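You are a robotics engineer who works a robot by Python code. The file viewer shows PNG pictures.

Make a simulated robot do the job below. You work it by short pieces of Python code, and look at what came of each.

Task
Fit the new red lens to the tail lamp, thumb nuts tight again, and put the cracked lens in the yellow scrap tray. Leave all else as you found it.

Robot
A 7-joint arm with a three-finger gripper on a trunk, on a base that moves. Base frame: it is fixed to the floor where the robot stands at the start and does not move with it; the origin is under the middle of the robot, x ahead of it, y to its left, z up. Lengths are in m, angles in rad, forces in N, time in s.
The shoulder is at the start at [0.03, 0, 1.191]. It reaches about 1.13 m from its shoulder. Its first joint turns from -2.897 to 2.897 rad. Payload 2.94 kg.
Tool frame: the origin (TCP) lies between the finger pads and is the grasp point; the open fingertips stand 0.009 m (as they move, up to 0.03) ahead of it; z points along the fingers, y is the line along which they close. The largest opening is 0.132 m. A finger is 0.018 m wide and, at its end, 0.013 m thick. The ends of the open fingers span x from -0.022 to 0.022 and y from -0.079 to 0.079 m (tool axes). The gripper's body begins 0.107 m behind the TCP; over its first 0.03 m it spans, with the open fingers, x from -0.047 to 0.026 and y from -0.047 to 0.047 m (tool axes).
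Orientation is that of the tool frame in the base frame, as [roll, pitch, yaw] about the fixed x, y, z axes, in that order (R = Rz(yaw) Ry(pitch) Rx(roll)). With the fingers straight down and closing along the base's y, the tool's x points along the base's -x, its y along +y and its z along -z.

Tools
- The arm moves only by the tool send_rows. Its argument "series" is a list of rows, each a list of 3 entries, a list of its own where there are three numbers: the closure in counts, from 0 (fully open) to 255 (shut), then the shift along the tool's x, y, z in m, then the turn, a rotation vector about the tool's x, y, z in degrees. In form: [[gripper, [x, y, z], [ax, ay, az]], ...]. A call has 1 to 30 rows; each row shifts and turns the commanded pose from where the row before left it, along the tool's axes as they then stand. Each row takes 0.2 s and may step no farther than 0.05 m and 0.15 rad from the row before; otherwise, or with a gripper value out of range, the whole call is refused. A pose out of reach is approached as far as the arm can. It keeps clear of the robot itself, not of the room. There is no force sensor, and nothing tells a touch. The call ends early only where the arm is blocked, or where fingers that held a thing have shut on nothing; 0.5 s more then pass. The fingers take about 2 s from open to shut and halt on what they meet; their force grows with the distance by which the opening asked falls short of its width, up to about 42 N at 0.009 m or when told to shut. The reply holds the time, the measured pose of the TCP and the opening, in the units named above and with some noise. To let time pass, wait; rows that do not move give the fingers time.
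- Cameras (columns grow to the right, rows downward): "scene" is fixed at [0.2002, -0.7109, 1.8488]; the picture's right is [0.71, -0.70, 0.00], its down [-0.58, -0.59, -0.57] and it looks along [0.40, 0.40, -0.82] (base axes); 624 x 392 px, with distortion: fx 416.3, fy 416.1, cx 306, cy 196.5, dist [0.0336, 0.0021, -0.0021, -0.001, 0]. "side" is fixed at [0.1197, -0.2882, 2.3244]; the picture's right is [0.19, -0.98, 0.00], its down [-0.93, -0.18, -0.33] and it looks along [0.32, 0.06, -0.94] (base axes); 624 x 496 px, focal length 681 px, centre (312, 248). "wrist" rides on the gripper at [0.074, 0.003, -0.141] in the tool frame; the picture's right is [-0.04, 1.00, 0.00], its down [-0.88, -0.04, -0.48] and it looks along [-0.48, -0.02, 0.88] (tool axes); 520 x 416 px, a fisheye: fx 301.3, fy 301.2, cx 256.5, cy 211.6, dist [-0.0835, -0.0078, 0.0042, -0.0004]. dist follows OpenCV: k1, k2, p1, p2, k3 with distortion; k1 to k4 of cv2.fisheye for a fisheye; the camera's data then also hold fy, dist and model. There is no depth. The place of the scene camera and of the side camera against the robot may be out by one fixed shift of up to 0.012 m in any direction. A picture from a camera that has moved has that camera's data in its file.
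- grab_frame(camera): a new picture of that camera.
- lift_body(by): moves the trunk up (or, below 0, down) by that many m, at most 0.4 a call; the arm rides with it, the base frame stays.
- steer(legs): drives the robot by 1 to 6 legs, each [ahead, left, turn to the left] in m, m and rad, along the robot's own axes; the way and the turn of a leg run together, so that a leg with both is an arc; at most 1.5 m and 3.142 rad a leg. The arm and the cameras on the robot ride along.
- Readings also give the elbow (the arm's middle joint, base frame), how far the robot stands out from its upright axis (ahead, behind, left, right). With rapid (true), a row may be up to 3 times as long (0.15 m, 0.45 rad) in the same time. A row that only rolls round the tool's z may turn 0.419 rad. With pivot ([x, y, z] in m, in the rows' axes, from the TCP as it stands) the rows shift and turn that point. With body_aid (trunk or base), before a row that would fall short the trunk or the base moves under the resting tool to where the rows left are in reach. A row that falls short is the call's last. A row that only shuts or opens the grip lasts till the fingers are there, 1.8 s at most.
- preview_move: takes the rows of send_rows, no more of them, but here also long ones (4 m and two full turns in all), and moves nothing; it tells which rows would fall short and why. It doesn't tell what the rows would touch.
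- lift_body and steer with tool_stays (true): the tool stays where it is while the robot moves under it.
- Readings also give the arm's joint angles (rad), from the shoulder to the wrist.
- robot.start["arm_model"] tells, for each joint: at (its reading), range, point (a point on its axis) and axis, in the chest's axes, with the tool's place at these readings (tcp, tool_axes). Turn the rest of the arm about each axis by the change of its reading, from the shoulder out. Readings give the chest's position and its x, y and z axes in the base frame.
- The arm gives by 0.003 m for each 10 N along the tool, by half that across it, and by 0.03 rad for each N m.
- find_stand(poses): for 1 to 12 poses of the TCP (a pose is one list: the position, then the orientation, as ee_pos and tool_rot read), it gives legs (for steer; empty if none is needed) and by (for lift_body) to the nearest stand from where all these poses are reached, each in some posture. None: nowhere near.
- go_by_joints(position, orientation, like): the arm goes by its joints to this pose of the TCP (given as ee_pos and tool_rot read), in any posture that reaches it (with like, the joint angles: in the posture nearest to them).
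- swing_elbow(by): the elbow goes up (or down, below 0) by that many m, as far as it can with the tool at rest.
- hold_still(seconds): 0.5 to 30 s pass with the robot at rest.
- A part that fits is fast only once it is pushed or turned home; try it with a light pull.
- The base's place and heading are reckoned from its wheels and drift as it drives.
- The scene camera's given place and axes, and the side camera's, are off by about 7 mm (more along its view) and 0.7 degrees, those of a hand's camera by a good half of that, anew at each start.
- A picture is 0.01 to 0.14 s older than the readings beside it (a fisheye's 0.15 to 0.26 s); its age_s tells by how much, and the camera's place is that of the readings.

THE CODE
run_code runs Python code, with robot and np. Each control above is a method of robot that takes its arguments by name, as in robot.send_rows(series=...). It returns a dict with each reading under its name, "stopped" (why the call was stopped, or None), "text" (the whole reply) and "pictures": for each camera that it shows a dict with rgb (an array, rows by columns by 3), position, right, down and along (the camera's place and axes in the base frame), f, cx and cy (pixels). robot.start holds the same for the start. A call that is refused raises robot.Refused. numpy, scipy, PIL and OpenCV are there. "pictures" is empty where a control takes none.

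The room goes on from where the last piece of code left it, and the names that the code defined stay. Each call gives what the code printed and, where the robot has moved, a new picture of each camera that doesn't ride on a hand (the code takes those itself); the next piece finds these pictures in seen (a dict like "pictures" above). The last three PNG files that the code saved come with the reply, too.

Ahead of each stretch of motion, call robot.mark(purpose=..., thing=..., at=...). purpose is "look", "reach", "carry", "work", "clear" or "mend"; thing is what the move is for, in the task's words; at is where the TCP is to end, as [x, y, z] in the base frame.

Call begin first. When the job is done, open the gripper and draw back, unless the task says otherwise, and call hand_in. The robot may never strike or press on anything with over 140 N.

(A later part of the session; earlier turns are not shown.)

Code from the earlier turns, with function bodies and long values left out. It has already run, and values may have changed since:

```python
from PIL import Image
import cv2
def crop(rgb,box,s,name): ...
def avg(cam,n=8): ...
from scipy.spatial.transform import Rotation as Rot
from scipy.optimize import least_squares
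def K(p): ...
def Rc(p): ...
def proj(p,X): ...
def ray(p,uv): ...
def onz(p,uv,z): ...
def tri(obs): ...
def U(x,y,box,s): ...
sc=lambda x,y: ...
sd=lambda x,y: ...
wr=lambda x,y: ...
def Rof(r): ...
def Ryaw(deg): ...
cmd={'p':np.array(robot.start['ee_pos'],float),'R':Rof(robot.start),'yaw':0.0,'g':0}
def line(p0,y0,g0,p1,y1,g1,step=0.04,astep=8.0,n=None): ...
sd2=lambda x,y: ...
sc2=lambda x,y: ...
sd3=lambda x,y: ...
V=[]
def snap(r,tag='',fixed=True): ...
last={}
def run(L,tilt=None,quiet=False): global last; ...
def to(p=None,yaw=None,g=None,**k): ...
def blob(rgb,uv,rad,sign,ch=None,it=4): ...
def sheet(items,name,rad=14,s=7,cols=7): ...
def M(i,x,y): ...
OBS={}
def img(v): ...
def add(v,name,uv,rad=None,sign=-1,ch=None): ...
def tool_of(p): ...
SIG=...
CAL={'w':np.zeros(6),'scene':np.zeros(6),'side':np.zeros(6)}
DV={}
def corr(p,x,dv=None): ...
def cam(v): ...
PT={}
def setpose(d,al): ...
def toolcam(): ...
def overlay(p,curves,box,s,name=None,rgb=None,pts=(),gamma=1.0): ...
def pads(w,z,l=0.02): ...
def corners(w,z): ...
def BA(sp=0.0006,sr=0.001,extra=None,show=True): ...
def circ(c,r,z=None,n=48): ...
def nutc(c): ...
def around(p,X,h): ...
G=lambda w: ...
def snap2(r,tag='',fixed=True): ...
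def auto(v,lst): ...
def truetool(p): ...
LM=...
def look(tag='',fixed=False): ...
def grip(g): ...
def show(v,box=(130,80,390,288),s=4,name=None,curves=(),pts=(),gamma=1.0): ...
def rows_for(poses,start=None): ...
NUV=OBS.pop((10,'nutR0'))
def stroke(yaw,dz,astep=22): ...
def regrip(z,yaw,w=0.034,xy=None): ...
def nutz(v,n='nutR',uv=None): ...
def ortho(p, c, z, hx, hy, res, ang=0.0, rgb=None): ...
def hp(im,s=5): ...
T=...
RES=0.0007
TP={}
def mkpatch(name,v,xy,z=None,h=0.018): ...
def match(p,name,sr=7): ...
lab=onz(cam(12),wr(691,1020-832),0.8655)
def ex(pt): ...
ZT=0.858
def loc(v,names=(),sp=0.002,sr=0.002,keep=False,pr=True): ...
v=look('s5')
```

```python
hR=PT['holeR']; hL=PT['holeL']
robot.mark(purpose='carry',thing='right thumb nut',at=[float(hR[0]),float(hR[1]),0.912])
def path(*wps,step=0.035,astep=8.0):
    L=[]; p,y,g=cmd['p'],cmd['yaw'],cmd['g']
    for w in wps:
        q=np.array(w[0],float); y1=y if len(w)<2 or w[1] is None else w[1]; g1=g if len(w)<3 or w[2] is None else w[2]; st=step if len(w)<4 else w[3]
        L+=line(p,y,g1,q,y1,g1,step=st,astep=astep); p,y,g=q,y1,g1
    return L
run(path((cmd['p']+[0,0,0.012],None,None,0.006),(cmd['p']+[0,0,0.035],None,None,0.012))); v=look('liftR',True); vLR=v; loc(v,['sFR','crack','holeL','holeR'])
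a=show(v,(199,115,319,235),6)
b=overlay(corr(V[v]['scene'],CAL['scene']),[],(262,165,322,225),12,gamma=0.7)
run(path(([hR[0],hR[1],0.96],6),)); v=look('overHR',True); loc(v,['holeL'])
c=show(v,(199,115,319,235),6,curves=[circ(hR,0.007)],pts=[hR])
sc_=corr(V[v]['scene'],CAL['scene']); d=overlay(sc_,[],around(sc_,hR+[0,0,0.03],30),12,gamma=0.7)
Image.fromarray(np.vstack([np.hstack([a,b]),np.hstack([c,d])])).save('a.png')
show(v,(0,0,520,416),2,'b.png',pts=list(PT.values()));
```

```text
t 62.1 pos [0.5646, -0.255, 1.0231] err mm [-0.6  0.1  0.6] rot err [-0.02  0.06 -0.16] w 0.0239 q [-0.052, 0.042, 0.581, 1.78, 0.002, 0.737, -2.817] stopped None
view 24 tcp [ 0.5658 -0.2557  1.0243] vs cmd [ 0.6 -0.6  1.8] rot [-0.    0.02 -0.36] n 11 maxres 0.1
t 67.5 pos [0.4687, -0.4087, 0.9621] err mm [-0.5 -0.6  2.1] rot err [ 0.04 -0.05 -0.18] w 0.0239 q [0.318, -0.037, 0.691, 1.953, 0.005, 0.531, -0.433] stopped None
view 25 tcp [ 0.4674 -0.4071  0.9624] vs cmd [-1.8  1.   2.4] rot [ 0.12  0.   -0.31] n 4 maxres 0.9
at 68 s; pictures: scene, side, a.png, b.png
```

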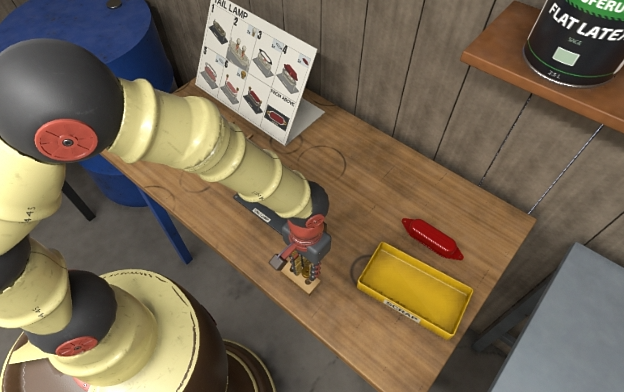

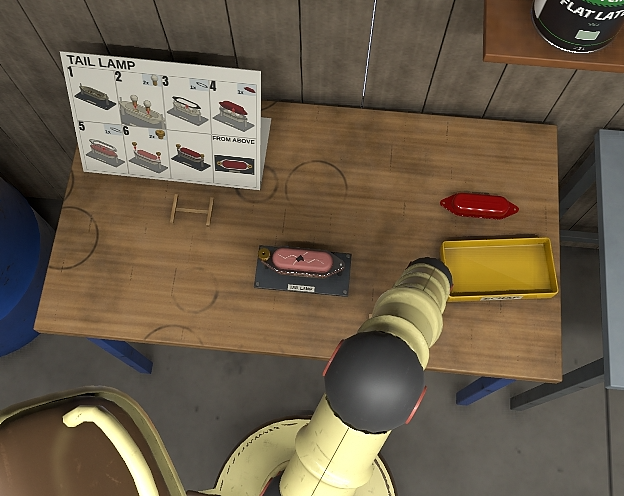

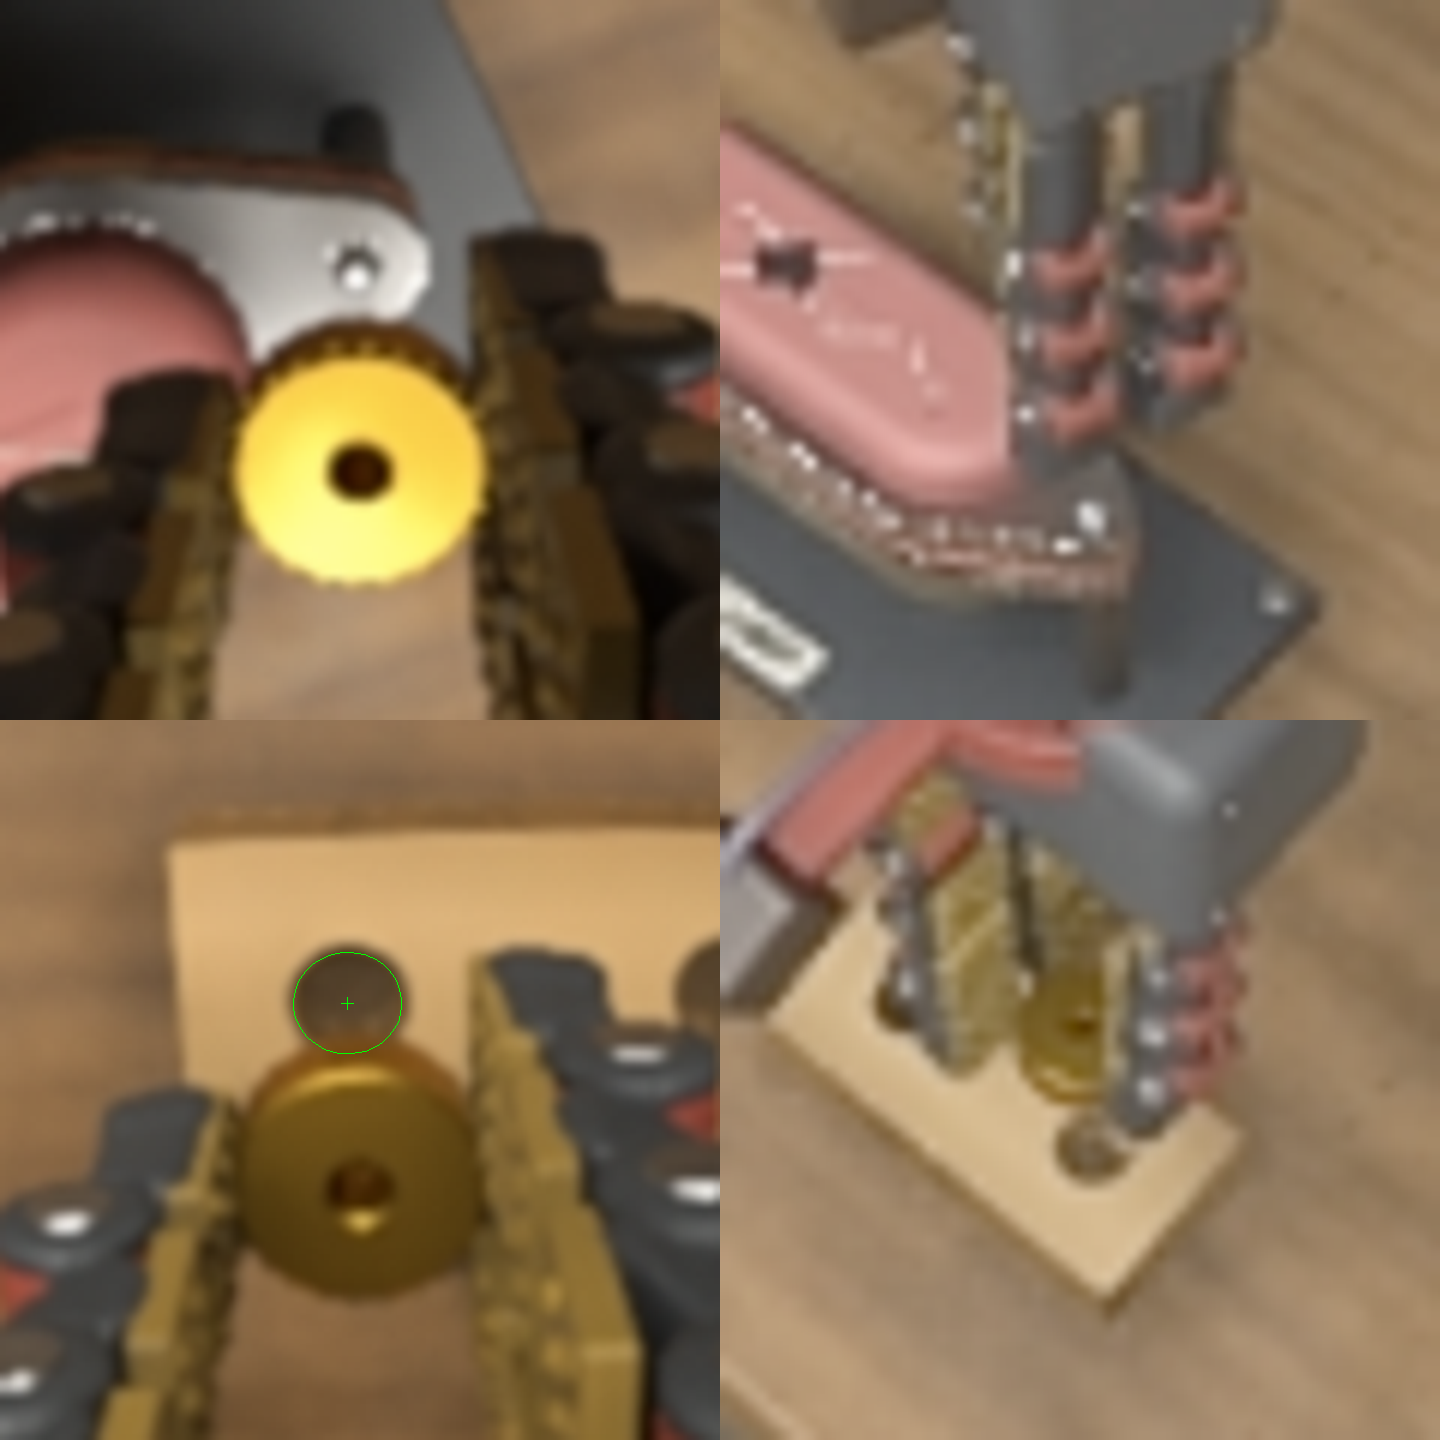

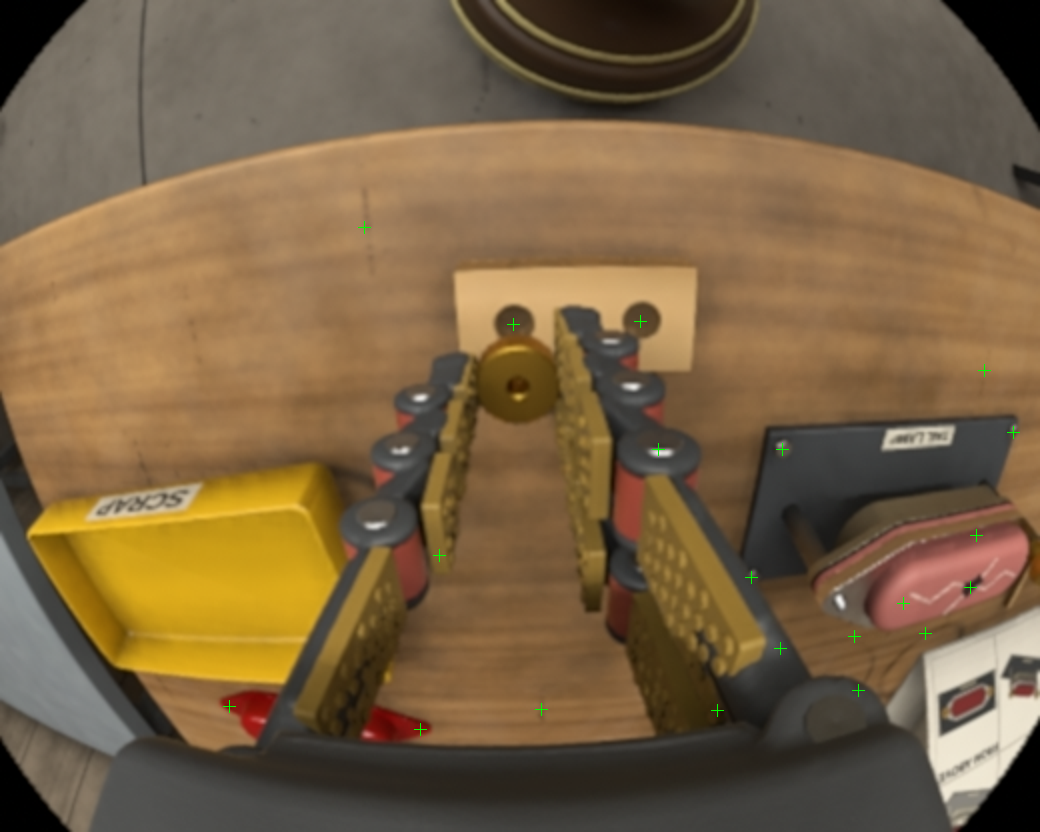

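```python
def axz(p,uv,xy):
    d=ray(p,uv); s=(np.array(xy[:2])-p['position'][:2])@d[:2]/(d[:2]@d[:2]); return p['position']+s*d
print(axz(cam(24),U(356,262,(199,115),6),PT['nutR']),axz(cam(24),U(357,278,(199,115),6),PT['nutR']))
t,R=loc(25,['holeL','crack']); print(onz(cam(25),U(348,1002-720,(199,115),6),hR[2]))
nR=PT['nutR']; nL=PT['nutL']
zs=[0.92,0.925,0.93,0.935,0.94]
a=overlay(cam(25),[],(398,272,448,322),14,pts=[[nR[0],nR[1],z] for z in zs],gamma=0.7)
b=overlay(cam(13),[circ(nL,0.005,0.93),circ(nL,0.0125,0.949)],(258,318,308,368),14,gamma=0.7)
c=overlay(cam(14),[circ(nL,0.005,0.93),circ(nL,0.0125,0.949)],(60,235,110,285),14,gamma=0.7)
d=overlay(cam(12),[circ(nL,0.005,0.93),circ(nL,0.0125,0.949)],(445,140,495,190),14,gamma=0.7)
Image.fromarray(np.vstack([np.hstack([a,b]),np.hstack([c,d])])).save('a.png')
```

```text
[ 0.5655 -0.2554  0.9349] [ 0.5655 -0.2555  0.9415]
view 25 tcp [ 0.4676 -0.4072  0.9623] vs cmd [-1.5  0.9  2.3] rot [ 0.16  0.03 -0.35] n 5 maxres 1.1
[ 0.4691 -0.4082  0.8779]
at 68 s; pictures: a.png
```

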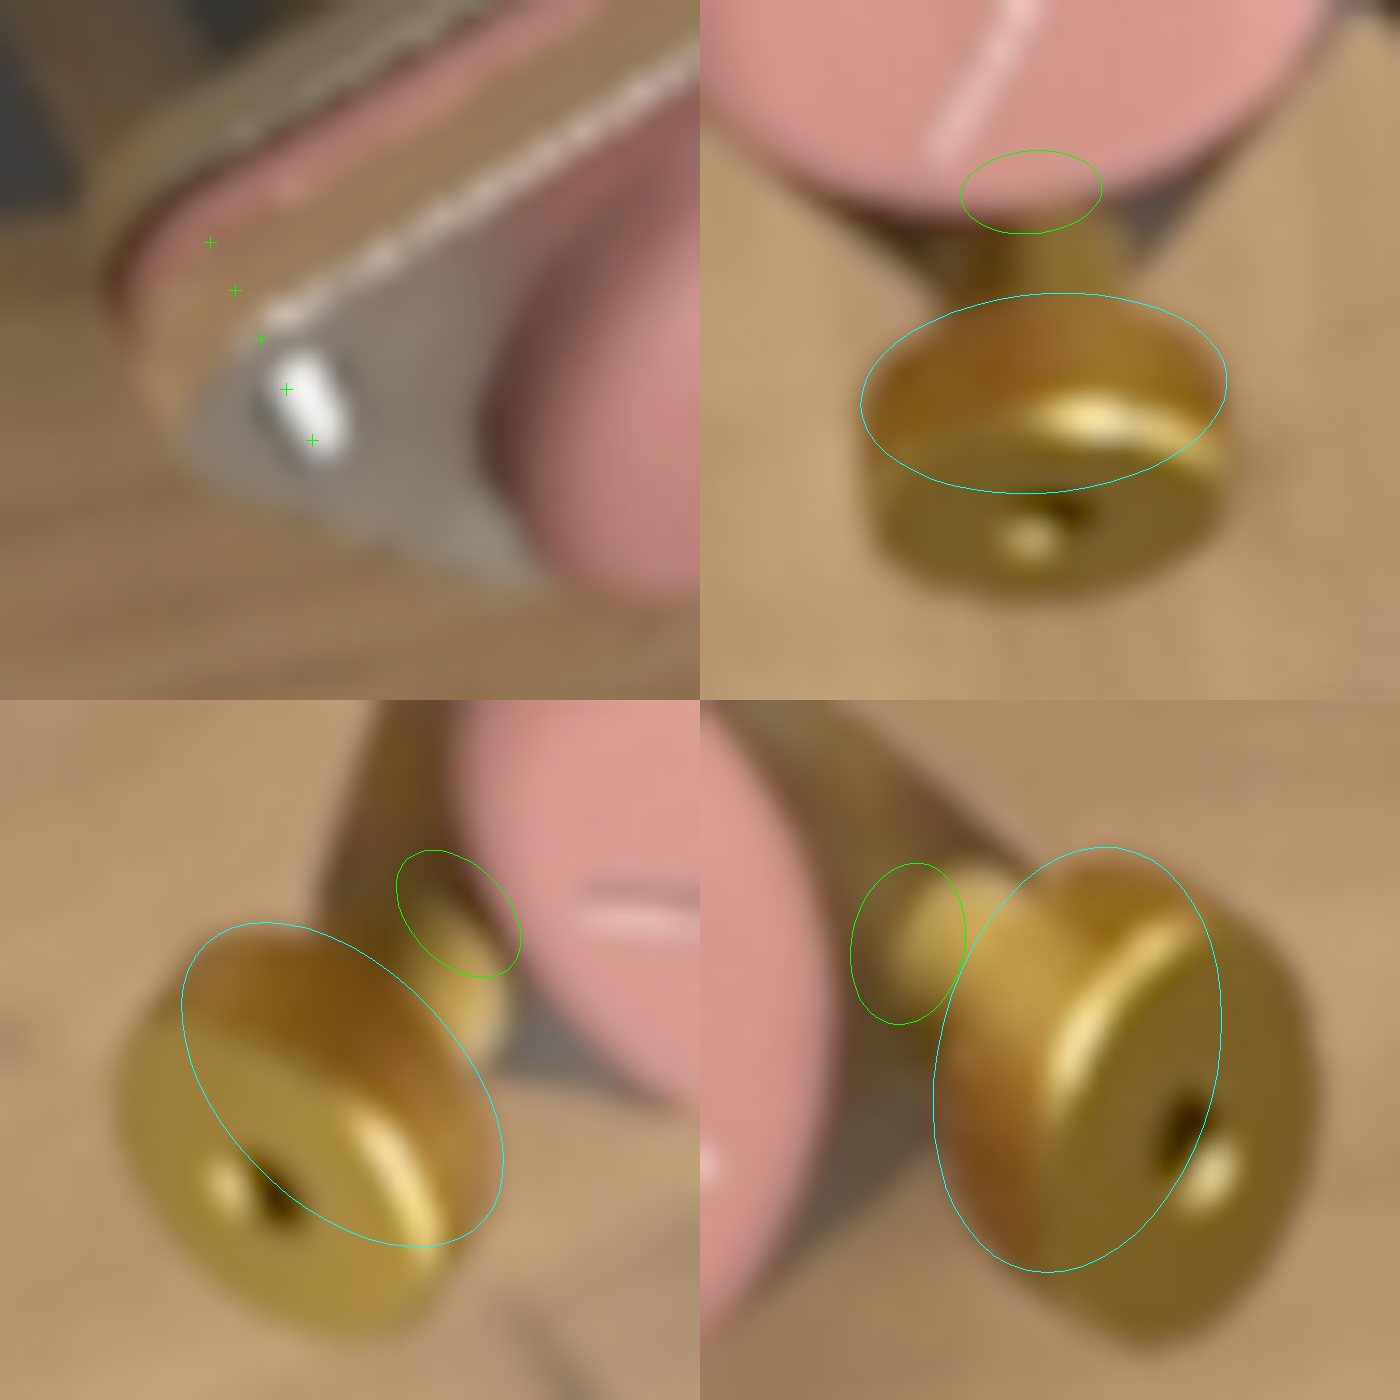

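```python
nt=onz(toolcam(),blob(img(24),NUV,7,-1),0.0226); print(nt)
def corr_to(v,target,off=np.zeros(3)):
    t,R=truetool(cam(v)); return V[v]['cmd']['p']+np.array(target)-(t+R@off)
p=corr_to(25,[hR[0],hR[1],0.906],nt); print(p)
run(path((p,None,None,0.012))); v=look('hR2'); t,R=loc(v,['holeL']); print(t+R@nt-hR)
e=(t+R@nt-hR)[:2]
if np.linalg.norm(e)<0.0015:
    p=corr_to(v,[hR[0],hR[1],0.8875],nt); p1=p.copy(); p1[2]=cmd['p'][2]-0.002
    run(path((p1,),(p,None,None,0.004))); v=look('hR3'); t,R=loc(v,['holeL']); print(t+R@nt-hR)
show(v,(0,0,520,416),2,'b.png',pts=list(PT.values()));
```

```text
[0.     0.0004 0.0226]
[ 0.4708 -0.4095  0.9263]
t 69.0 pos [0.4726, -0.4097, 0.9264] err mm [ 1.8 -0.2  0.1] rot err [ 0.2   0.08 -0.06] w 0.0239 q [0.319, 0.026, 0.731, 1.925, 0.009, 0.457, -0.438] stopped None
view 26 tcp [ 0.4701 -0.4081  0.9278] vs cmd [-0.7  1.4  1.5] rot [ 0.09  0.08 -0.13] n 2 maxres 0.2
[0.0009 0.0005 0.0273]
t 70.6 pos [0.4697, -0.4102, 0.9108] err mm [-0.2 -0.3  2.2] rot err [ 0.2   0.08 -0.06] w 0.0239 q [0.323, 0.049, 0.752, 1.916, 0.01, 0.422, -0.443] stopped None
view 27 tcp [ 0.4682 -0.409   0.9117] vs cmd [-1.7  1.   3. ] rot [ 0.05  0.01 -0.03] n 2 maxres 0.1
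[-0.001  -0.0005  0.0112]
at 71 s; pictures: scene, side, b.png
```

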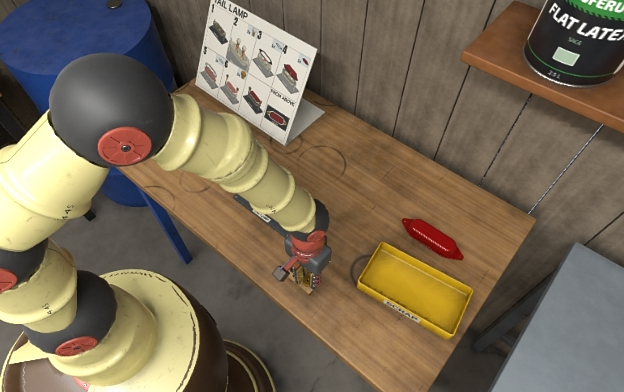

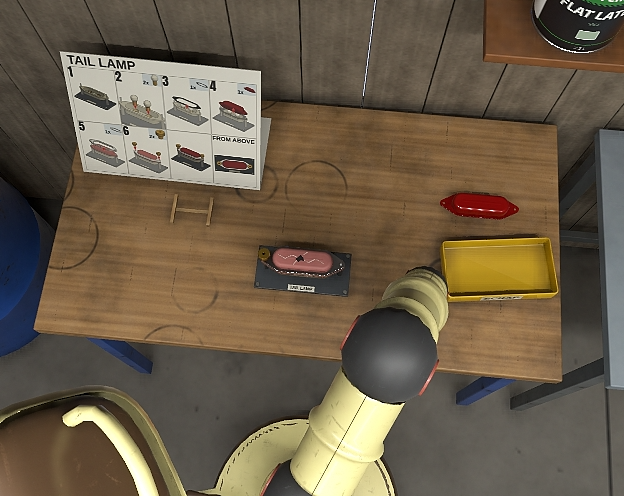

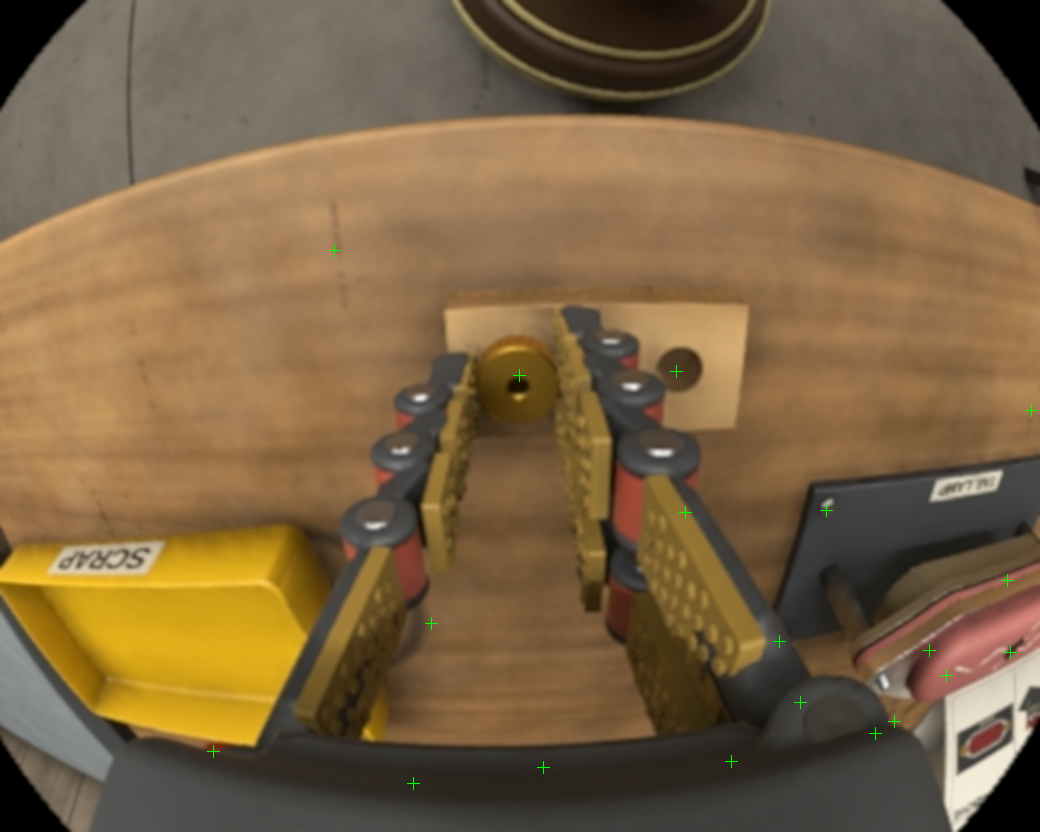

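```python
placeR=cmd['p'].copy()
robot.mark(purpose='clear',thing='right thumb nut',at=[float(placeR[0]),float(placeR[1]),0.95])
run([(cmd['p'].copy(),cmd['yaw'],G(0.038))]+path((cmd['p']+[0,0,0.04],None,G(0.038),0.02)))
v=snap2(last,'leftR',True); a=show(v,(139,95,399,275),4)
robot.mark(purpose='reach',thing='left thumb nut',at=[float(nL[0]),float(nL[1]),0.98])
run(path(([0.485,-0.36,1.01],-30),([nL[0]-0.005,nL[1]-0.02,1.015],-130),([nL[0],nL[1]+0.0005,0.998],-144))); v=look('aboveL'); t,R=loc(v,['crack','nutL','sFL','sFR']); print(R.T@(nL-t))
Image.fromarray(np.vstack([a,show(v,(0,0,520,416),2,pts=list(PT.values()))])).save('a.png')
```

```text
t 72.8 pos [0.4695, -0.4094, 0.9476] err mm [-0.4  0.5 -1. ] rot err [ 0.1  -0.05 -0.06] w 0.0375 q [0.323, -0.01, 0.707, 1.943, 0.007, 0.501, -0.44] stopped None
t 78.0 pos [0.5489, -0.0907, 0.9986] err mm [-1.   0.8  0.6] rot err [ 0.19 -0.01  0.15] w 0.0375 q [-0.384, 0.112, 0.59, 1.737, 0.007, 0.698, 2.882] stopped None
view 29 tcp [ 0.5502 -0.0907  0.9981] vs cmd [0.4 0.8 0.1] rot [ 0.32 -0.19 -0.08] n 8 maxres 0.4
[-0.0013  0.001   0.0388]
at 79 s; pictures: scene, side, a.png
```

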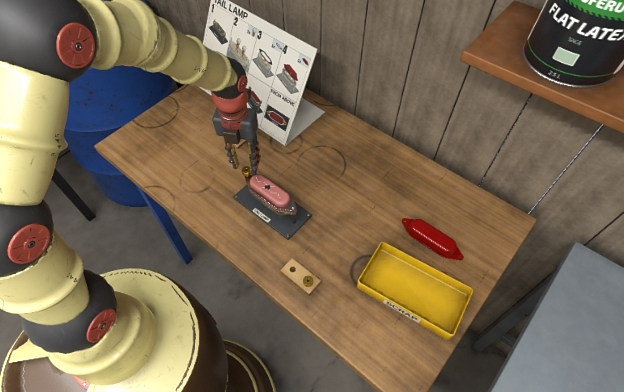

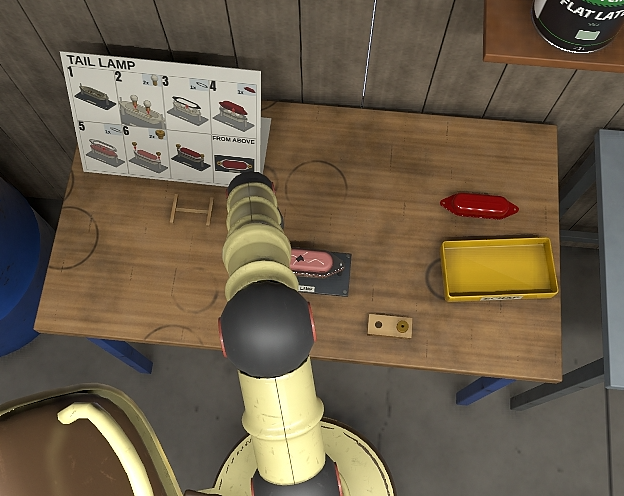

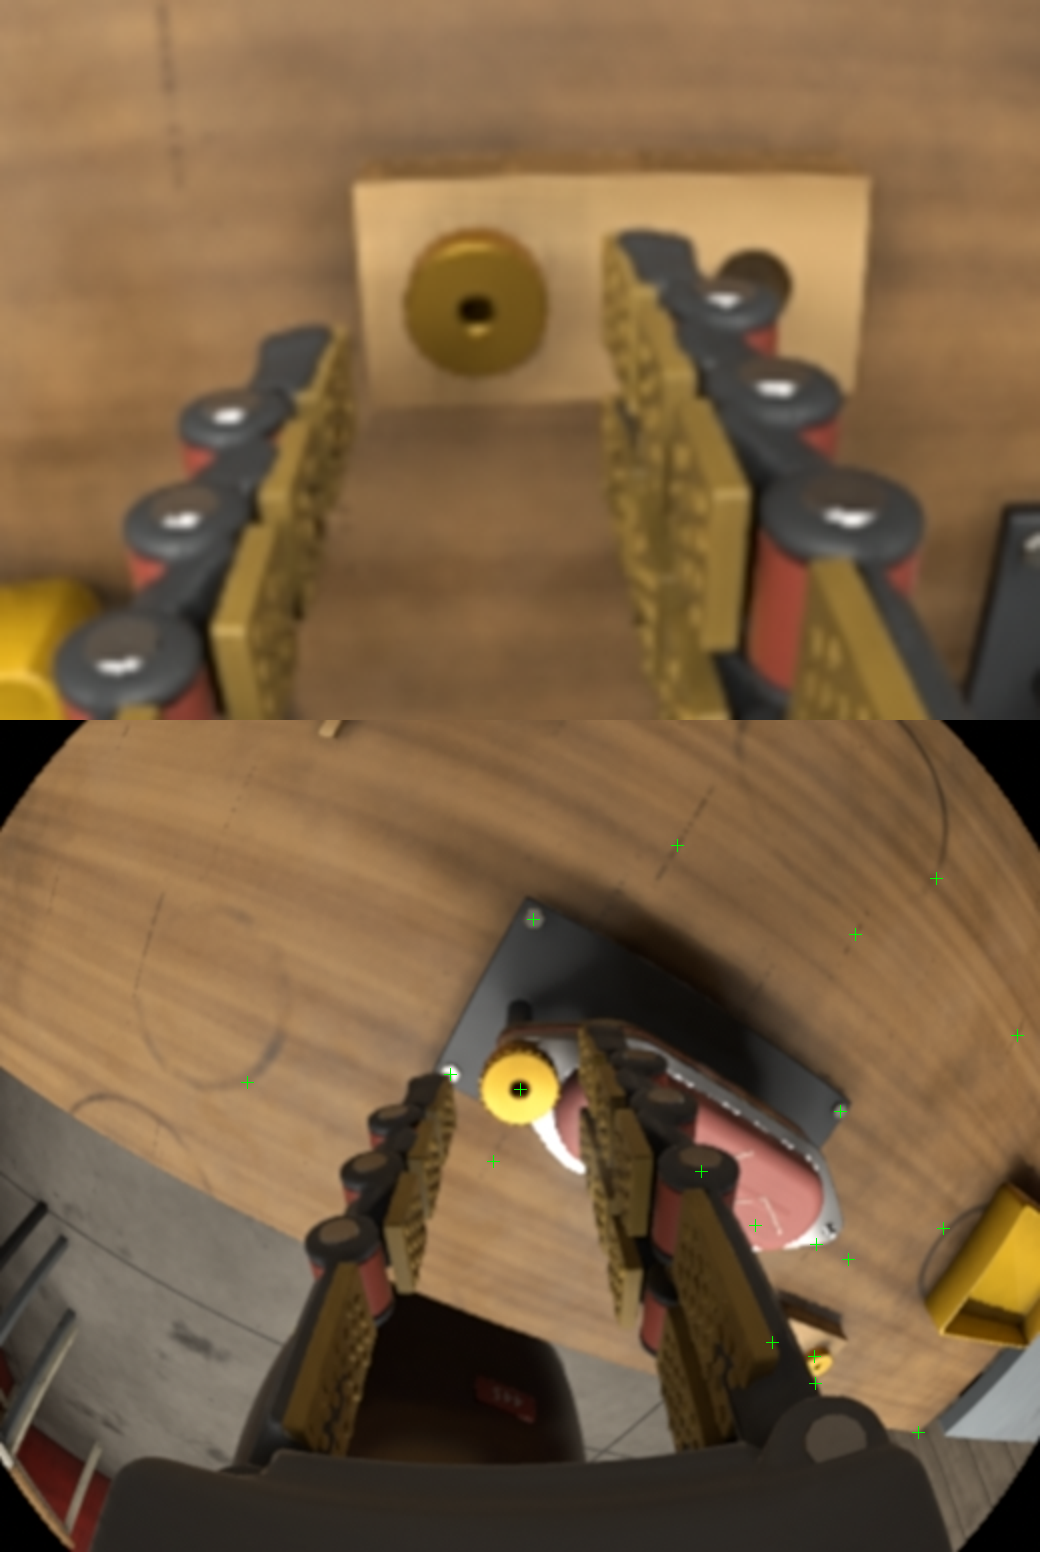

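```python
t,R=loc(29,['nutL','sFL','sFR','sNL'],keep=True)
p=corr_to(29,nL,np.array([0,0,0.0222])); print(p)
run(path((p,None,None,0.006))); v=look('atL'); t,R=loc(v,['nutL','sFL','sFR']); print(R.T@(nL-t))
p=corr_to(v,nL,np.array([0,0.0002,0.0222])); print(p)
run([(p,-144,cmd['g']),(p,-144,255)]); pL0=p.copy(); v=snap2(last,'gripL',False); vL0=v; t,R=loc(v,['nutL','sFL','sFR'],keep=True); print(R.T@(nL-t),nutz(v,'nutL'))
robot.mark(purpose='work',thing='left thumb nut',at=[float(p[0]),float(p[1]),0.985])
run(line(p,-144,255,p,-84,255,n=4)); v1=look('L1')
stroke(6,0.0005); v2=look('L2')
stroke(183,0.0005); v3=look('L3')
for i in (v1,v2,v3): loc(i); print(nutz(i,'nutL'))
Image.fromarray(np.vstack([np.hstack([show(i,(0,0,520,416),2,pts=list(PT.values())) for i in pr]) for pr in[(vL0,v1),(v2,v3)]])).resize((1664,1331),Image.LANCZOS).save('a.png')
```

```text
view 29 tcp [ 0.5503 -0.0906  0.9983] vs cmd [0.4 0.9 0.3] rot [ 0.3  -0.14 -0.08] n 9 maxres 0.8
[ 0.5494 -0.0931  0.9812]
t 79.8 pos [0.5499, -0.0934, 0.9806] err mm [ 0.5 -0.3 -0.6] rot err [ 0.19 -0.01  0.15] w 0.0375 q [-0.38, 0.131, 0.606, 1.733, 0.007, 0.667, 2.878] stopped None
view 30 tcp [ 0.5507 -0.0921  0.9819] vs cmd [1.4 1.  0.7] rot [ 0.28 -0.14 -0.07] n 7 maxres 0.5
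[-0.0008 -0.0005  0.0227]
[ 0.5483 -0.093   0.9807]
t 81.6 pos [0.5483, -0.0926, 0.9807] err mm [-0.   0.4 -0. ] rot err [ 0.09 -0.07  0.15] w 0.0234 q [-0.384, 0.129, 0.607, 1.737, 0.003, 0.663, 2.885] stopped None
view 31 tcp [ 0.5501 -0.0917  0.9813] vs cmd [1.8 1.3 0.6] rot [ 0.23 -0.14 -0.11] n 7 maxres 0.7
[-0.0005  0.0002  0.0221] [ 0.5498 -0.092   0.9589]
t 82.8 pos [0.5483, -0.093, 0.9808] err mm [-0.   0.   0.1] rot err [ 0.12 -0.02 -0.09] w 0.0234 q [-0.384, 0.126, 0.607, 1.738, 0.002, 0.663, 1.84] stopped None
t 84.9 pos [0.5486, -0.093, 0.981] err mm [ 0.3  0.  -0.2] rot err [ 0.08 -0.45 -0.01] w 0.0234 q [-0.387, 0.119, 0.611, 1.744, -0.005, 0.653, 0.278] stopped None
t 87.6 pos [0.5473, -0.0918, 0.9809] err mm [-1.   1.2 -0.8] rot err [ 0.32 -0.04 -0.36] w 0.0234 q [-0.382, 0.12, 0.613, 1.738, 0.007, 0.661, -2.822] stopped None
view 32 tcp [ 0.5499 -0.0913  0.9816] vs cmd [1.6 1.7 0.9] rot [ 0.07 -0.04 -0.19] n 6 maxres 0.4
[ 0.5501 -0.092   0.9583]
view 33 tcp [ 0.5498 -0.0916  0.9822] vs cmd [1.5 1.4 1. ] rot [ 0.03 -0.29 -0.1 ] n 7 maxres 0.2
[ 0.5498 -0.0914  0.96  ]
view 34 tcp [ 0.5506 -0.0921  0.9821] vs cmd [2.3 0.9 0.4] rot [ 0.1  -0.12 -0.05] n 1 maxres 0.0
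[ 0.5499 -0.0923  0.9592]
at 88 s; pictures: scene, side, a.png
```

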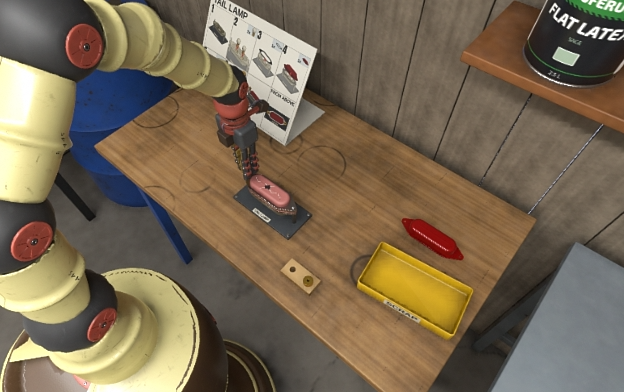

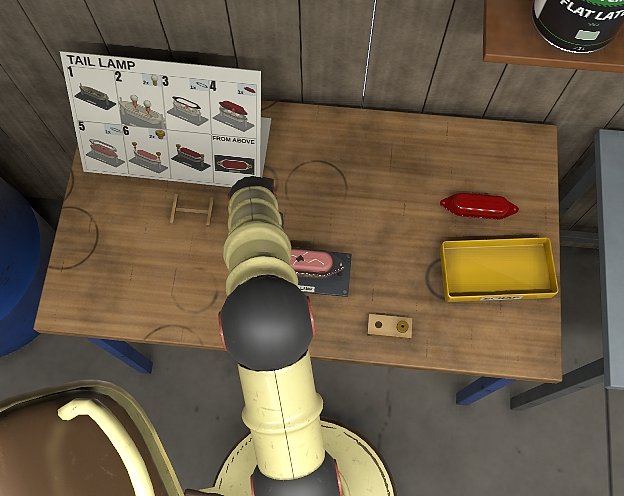

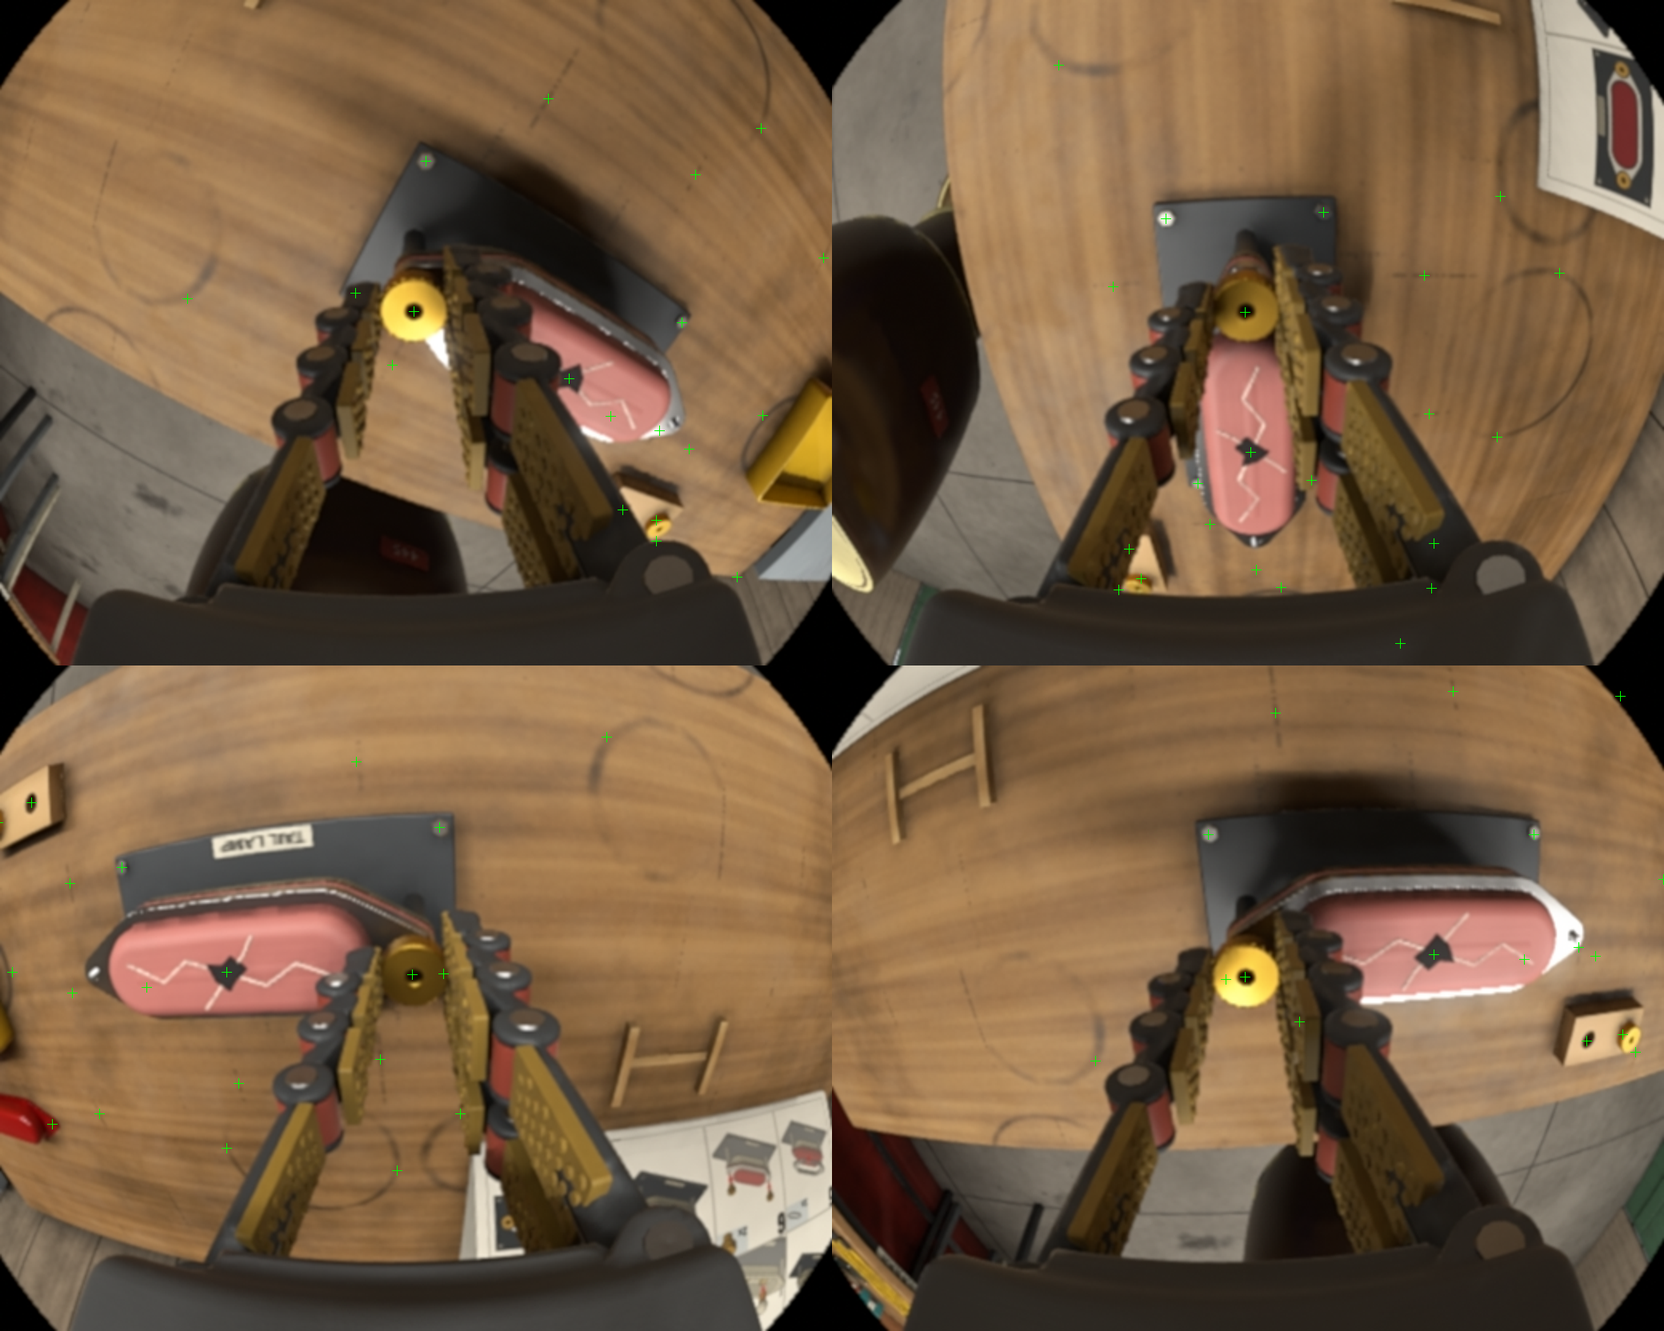

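```python
loc(32,['sNL','crack'],keep=True); loc(33,['sNL','crack','holeL'],keep=True); loc(34,['sFL','sFR','crack','holeL'],keep=True); print(nutz(34,'nutL'))
for k,z in enumerate([0.9813,0.982,0.9827,0.9833]):
    regrip(z,-144); v=snap2(last,'gL',False); t0,R=loc(v,['sFL','sFR']); print(nutz(v,'nutL')); vgL=v
    dz=0.001 if k<2 else 0.004
    stroke(183,dz)
    if k>=2:
        v=look('sL'); t,R=loc(v,['sFL','sFR','holeL']); print('rise',t[2]-t0[2],nutz(v,'nutL'))
        if t[2]-t0[2]>0.003: print('free at stroke',k+2); break
show(v,(0,0,520,416),2,'a.png',pts=list(PT.values()));
```

```text
view 32 tcp [ 0.5499 -0.0913  0.9817] vs cmd [1.6 1.8 1. ] rot [ 0.07 -0.04 -0.2 ] n 8 maxres 0.3
view 33 tcp [ 0.5496 -0.0919  0.9823] vs cmd [1.3 1.1 1. ] rot [ 0.1  -0.35 -0.1 ] n 10 maxres 0.3
view 34 tcp [ 0.5505 -0.0917  0.9825] vs cmd [2.1 1.3 0.7] rot [ 0.26 -0.15 -0.32] n 5 maxres 0.3
[ 0.5499 -0.0919  0.9599]
t 93.4 pos [0.5465, -0.0942, 0.9838] err mm [-1.8 -1.2  2.5] rot err [ 0.17 -0.09 -0.08] w 0.0243 q [-0.38, 0.119, 0.613, 1.738, 0.005, 0.665, 2.882] stopped None
view 35 tcp [ 0.5487 -0.0928  0.9836] vs cmd [0.4 0.2 2.3] rot [ 0.12 -0.11 -0.25] n 6 maxres 0.7
[ 0.5498 -0.0919  0.9583]
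t 97.0 pos [0.546, -0.0918, 0.9835] err mm [-2.3  1.2  1.2] rot err [ 0.43  0.02 -0.19] w 0.0239 q [-0.38, 0.117, 0.614, 1.737, 0.012, 0.668, -2.827] stopped None
t 102.2 pos [0.5485, -0.0934, 0.9832] err mm [ 0.2 -0.4  1.2] rot err [ 0.3  -0.07 -0.36] w 0.0239 q [-0.38, 0.12, 0.614, 1.735, 0.007, 0.667, 2.883] stopped None
view 36 tcp [ 0.5494 -0.092   0.9834] vs cmd [1.1 1.  1.4] rot [ 0.12 -0.08 -0.41] n 6 maxres 0.6
[ 0.5498 -0.0919  0.9592]
t 105.9 pos [0.5486, -0.0933, 0.9833] err mm [ 0.3 -0.3  0.3] rot err [ 0.17 -0.33  0.44] w 0.0234 q [-0.384, 0.113, 0.618, 1.737, 0.002, 0.663, -2.829] stopped None
t 111.2 pos [0.5488, -0.0933, 0.9834] err mm [ 0.5 -0.3  0.7] rot err [-0.07  0.16 -0.19] w 0.0242 q [-0.386, 0.12, 0.613, 1.73, -0.002, 0.675, 2.894] stopped None
view 37 tcp [ 0.5488 -0.0925  0.9841] vs cmd [0.4 0.5 1.4] rot [-0.02 -0.05 -0.29] n 6 maxres 0.6
[ 0.5498 -0.092   0.9613]
t 114.9 pos [0.548, -0.0919, 0.9848] err mm [-0.3  1.1 -1.9] rot err [ 0.21 -0.05 -0.14] w 0.0235 q [-0.382, 0.113, 0.614, 1.735, 0.005, 0.672, -2.822] stopped None
view 38 tcp [ 0.5499 -0.0914  0.9857] vs cmd [ 1.6  1.6 -1. ] rot [ 0.06 -0.04 -0.22] n 4 maxres 0.3
rise 0.0016396710830954841 [ 0.5499 -0.0917  0.962 ]
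t 120.7 pos [0.548, -0.093, 0.9851] err mm [-0.3  0.   1.8] rot err [-0.09  0.07 -0.13] w 0.0239 q [-0.386, 0.12, 0.611, 1.731, -0.002, 0.674, 2.896] stopped None
view 39 tcp [ 0.5493 -0.092   0.9849] vs cmd [1.  1.  1.6] rot [ 0.02 -0.13 -0.38] n 6 maxres 0.9
[ 0.5499 -0.092   0.9617]
t 124.4 pos [0.5465, -0.0938, 0.9881] err mm [-1.8 -0.8  0.8] rot err [-0.1   0.17  0.15] w 0.0239 q [-0.384, 0.115, 0.611, 1.731, -0.002, 0.684, -2.82] stopped None
view 40 tcp [ 0.5485 -0.0935  0.9887] vs cmd [ 0.2 -0.4  1.4] rot [-0.09  0.03 -0.2 ] n 4 maxres 0.2
rise 0.0037799005706283806 [ 0.5499 -0.0938  0.9678]
free at stroke 5
at 125 s; pictures: scene, side, a.png
```

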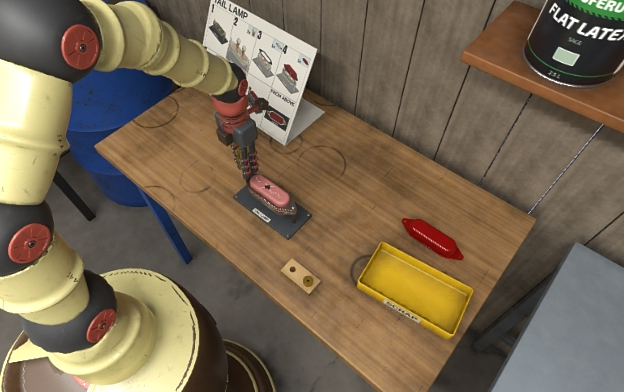

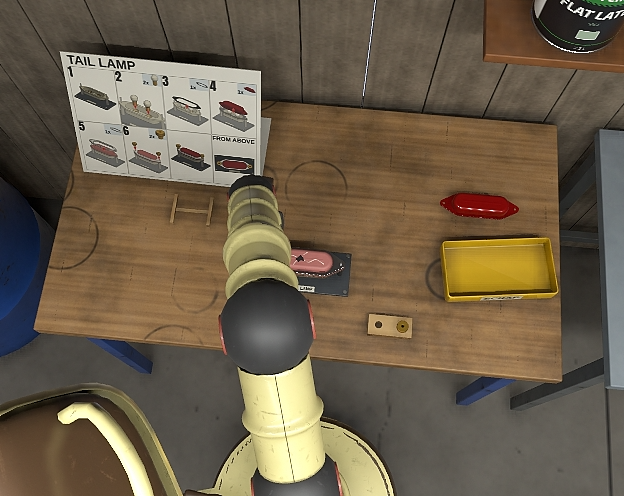

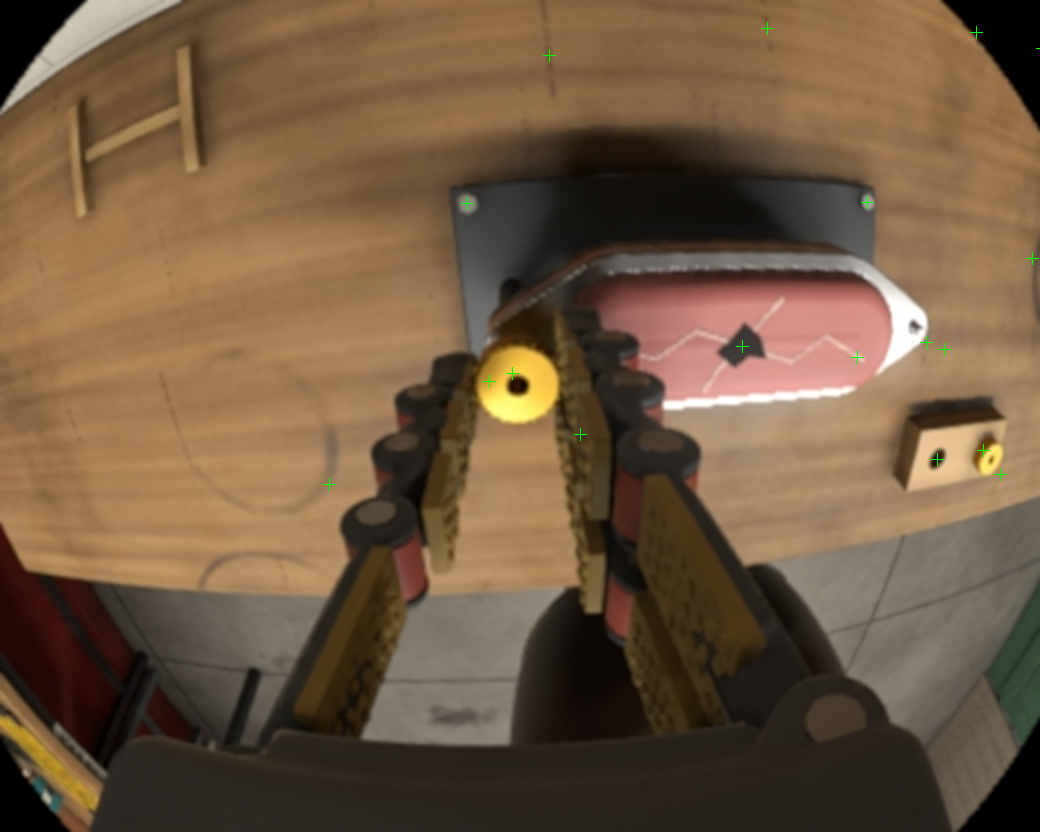

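```python
robot.mark(purpose='carry',thing='left thumb nut',at=[float(hL[0]),float(hL[1]),0.91])
ntL=onz(toolcam(),blob(img(40),NUV,7,-1),0.023); print(ntL)
run(path((cmd['p']+[0,0,0.012],None,None,0.006),(cmd['p']+[0,0,0.04],None,None,0.014))); v=look('liftL',True); vLL=v; loc(v,['sFR','sFL','holeL'])
a=show(v,(199,115,319,235),6)
run(path(([0.475,-0.32,1.0],104),([hL[0]+0.001,hL[1]-0.001,0.962],96))); v=look('overHL',True); t,R=loc(v); print(t+R@ntL-hL)
c=show(v,(199,115,319,235),6,curves=[circ(hL,0.007)],pts=[hL])
Image.fromarray(np.hstack([a,c])).save('a.png')
show(v,(0,0,520,416),2,'b.png',pts=list(PT.values()));
```

```text
[0.0004 0.0003 0.023 ]
t 126.0 pos [0.5463, -0.0946, 1.0287] err mm [-2.  -1.6  1.4] rot err [-0.16  0.22 -0.02] w 0.0239 q [-0.384, 0.07, 0.571, 1.737, 0.0, 0.764, -2.817] stopped None
view 41 tcp [ 0.5487 -0.0926  1.0285] vs cmd [0.4 0.4 1.2] rot [-0.1   0.02 -0.22] n 4 maxres 0.3
t 129.9 pos [0.465, -0.3611, 0.9617] err mm [-0.5 -1.8 -0.3] rot err [ 0.19 -0.13  0.29] w 0.0239 q [0.206, -0.073, 0.707, 1.99, 0.005, 0.517, -1.901] stopped None
view 42 tcp [ 0.4645 -0.3604  0.9625] vs cmd [-1.  -1.1  0.5] rot [-0.   -0.02  0.19] n 7 maxres 0.2
[-0.0003 -0.0025  0.0616]
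at 130 s; pictures: scene, side, a.png, b.png
```

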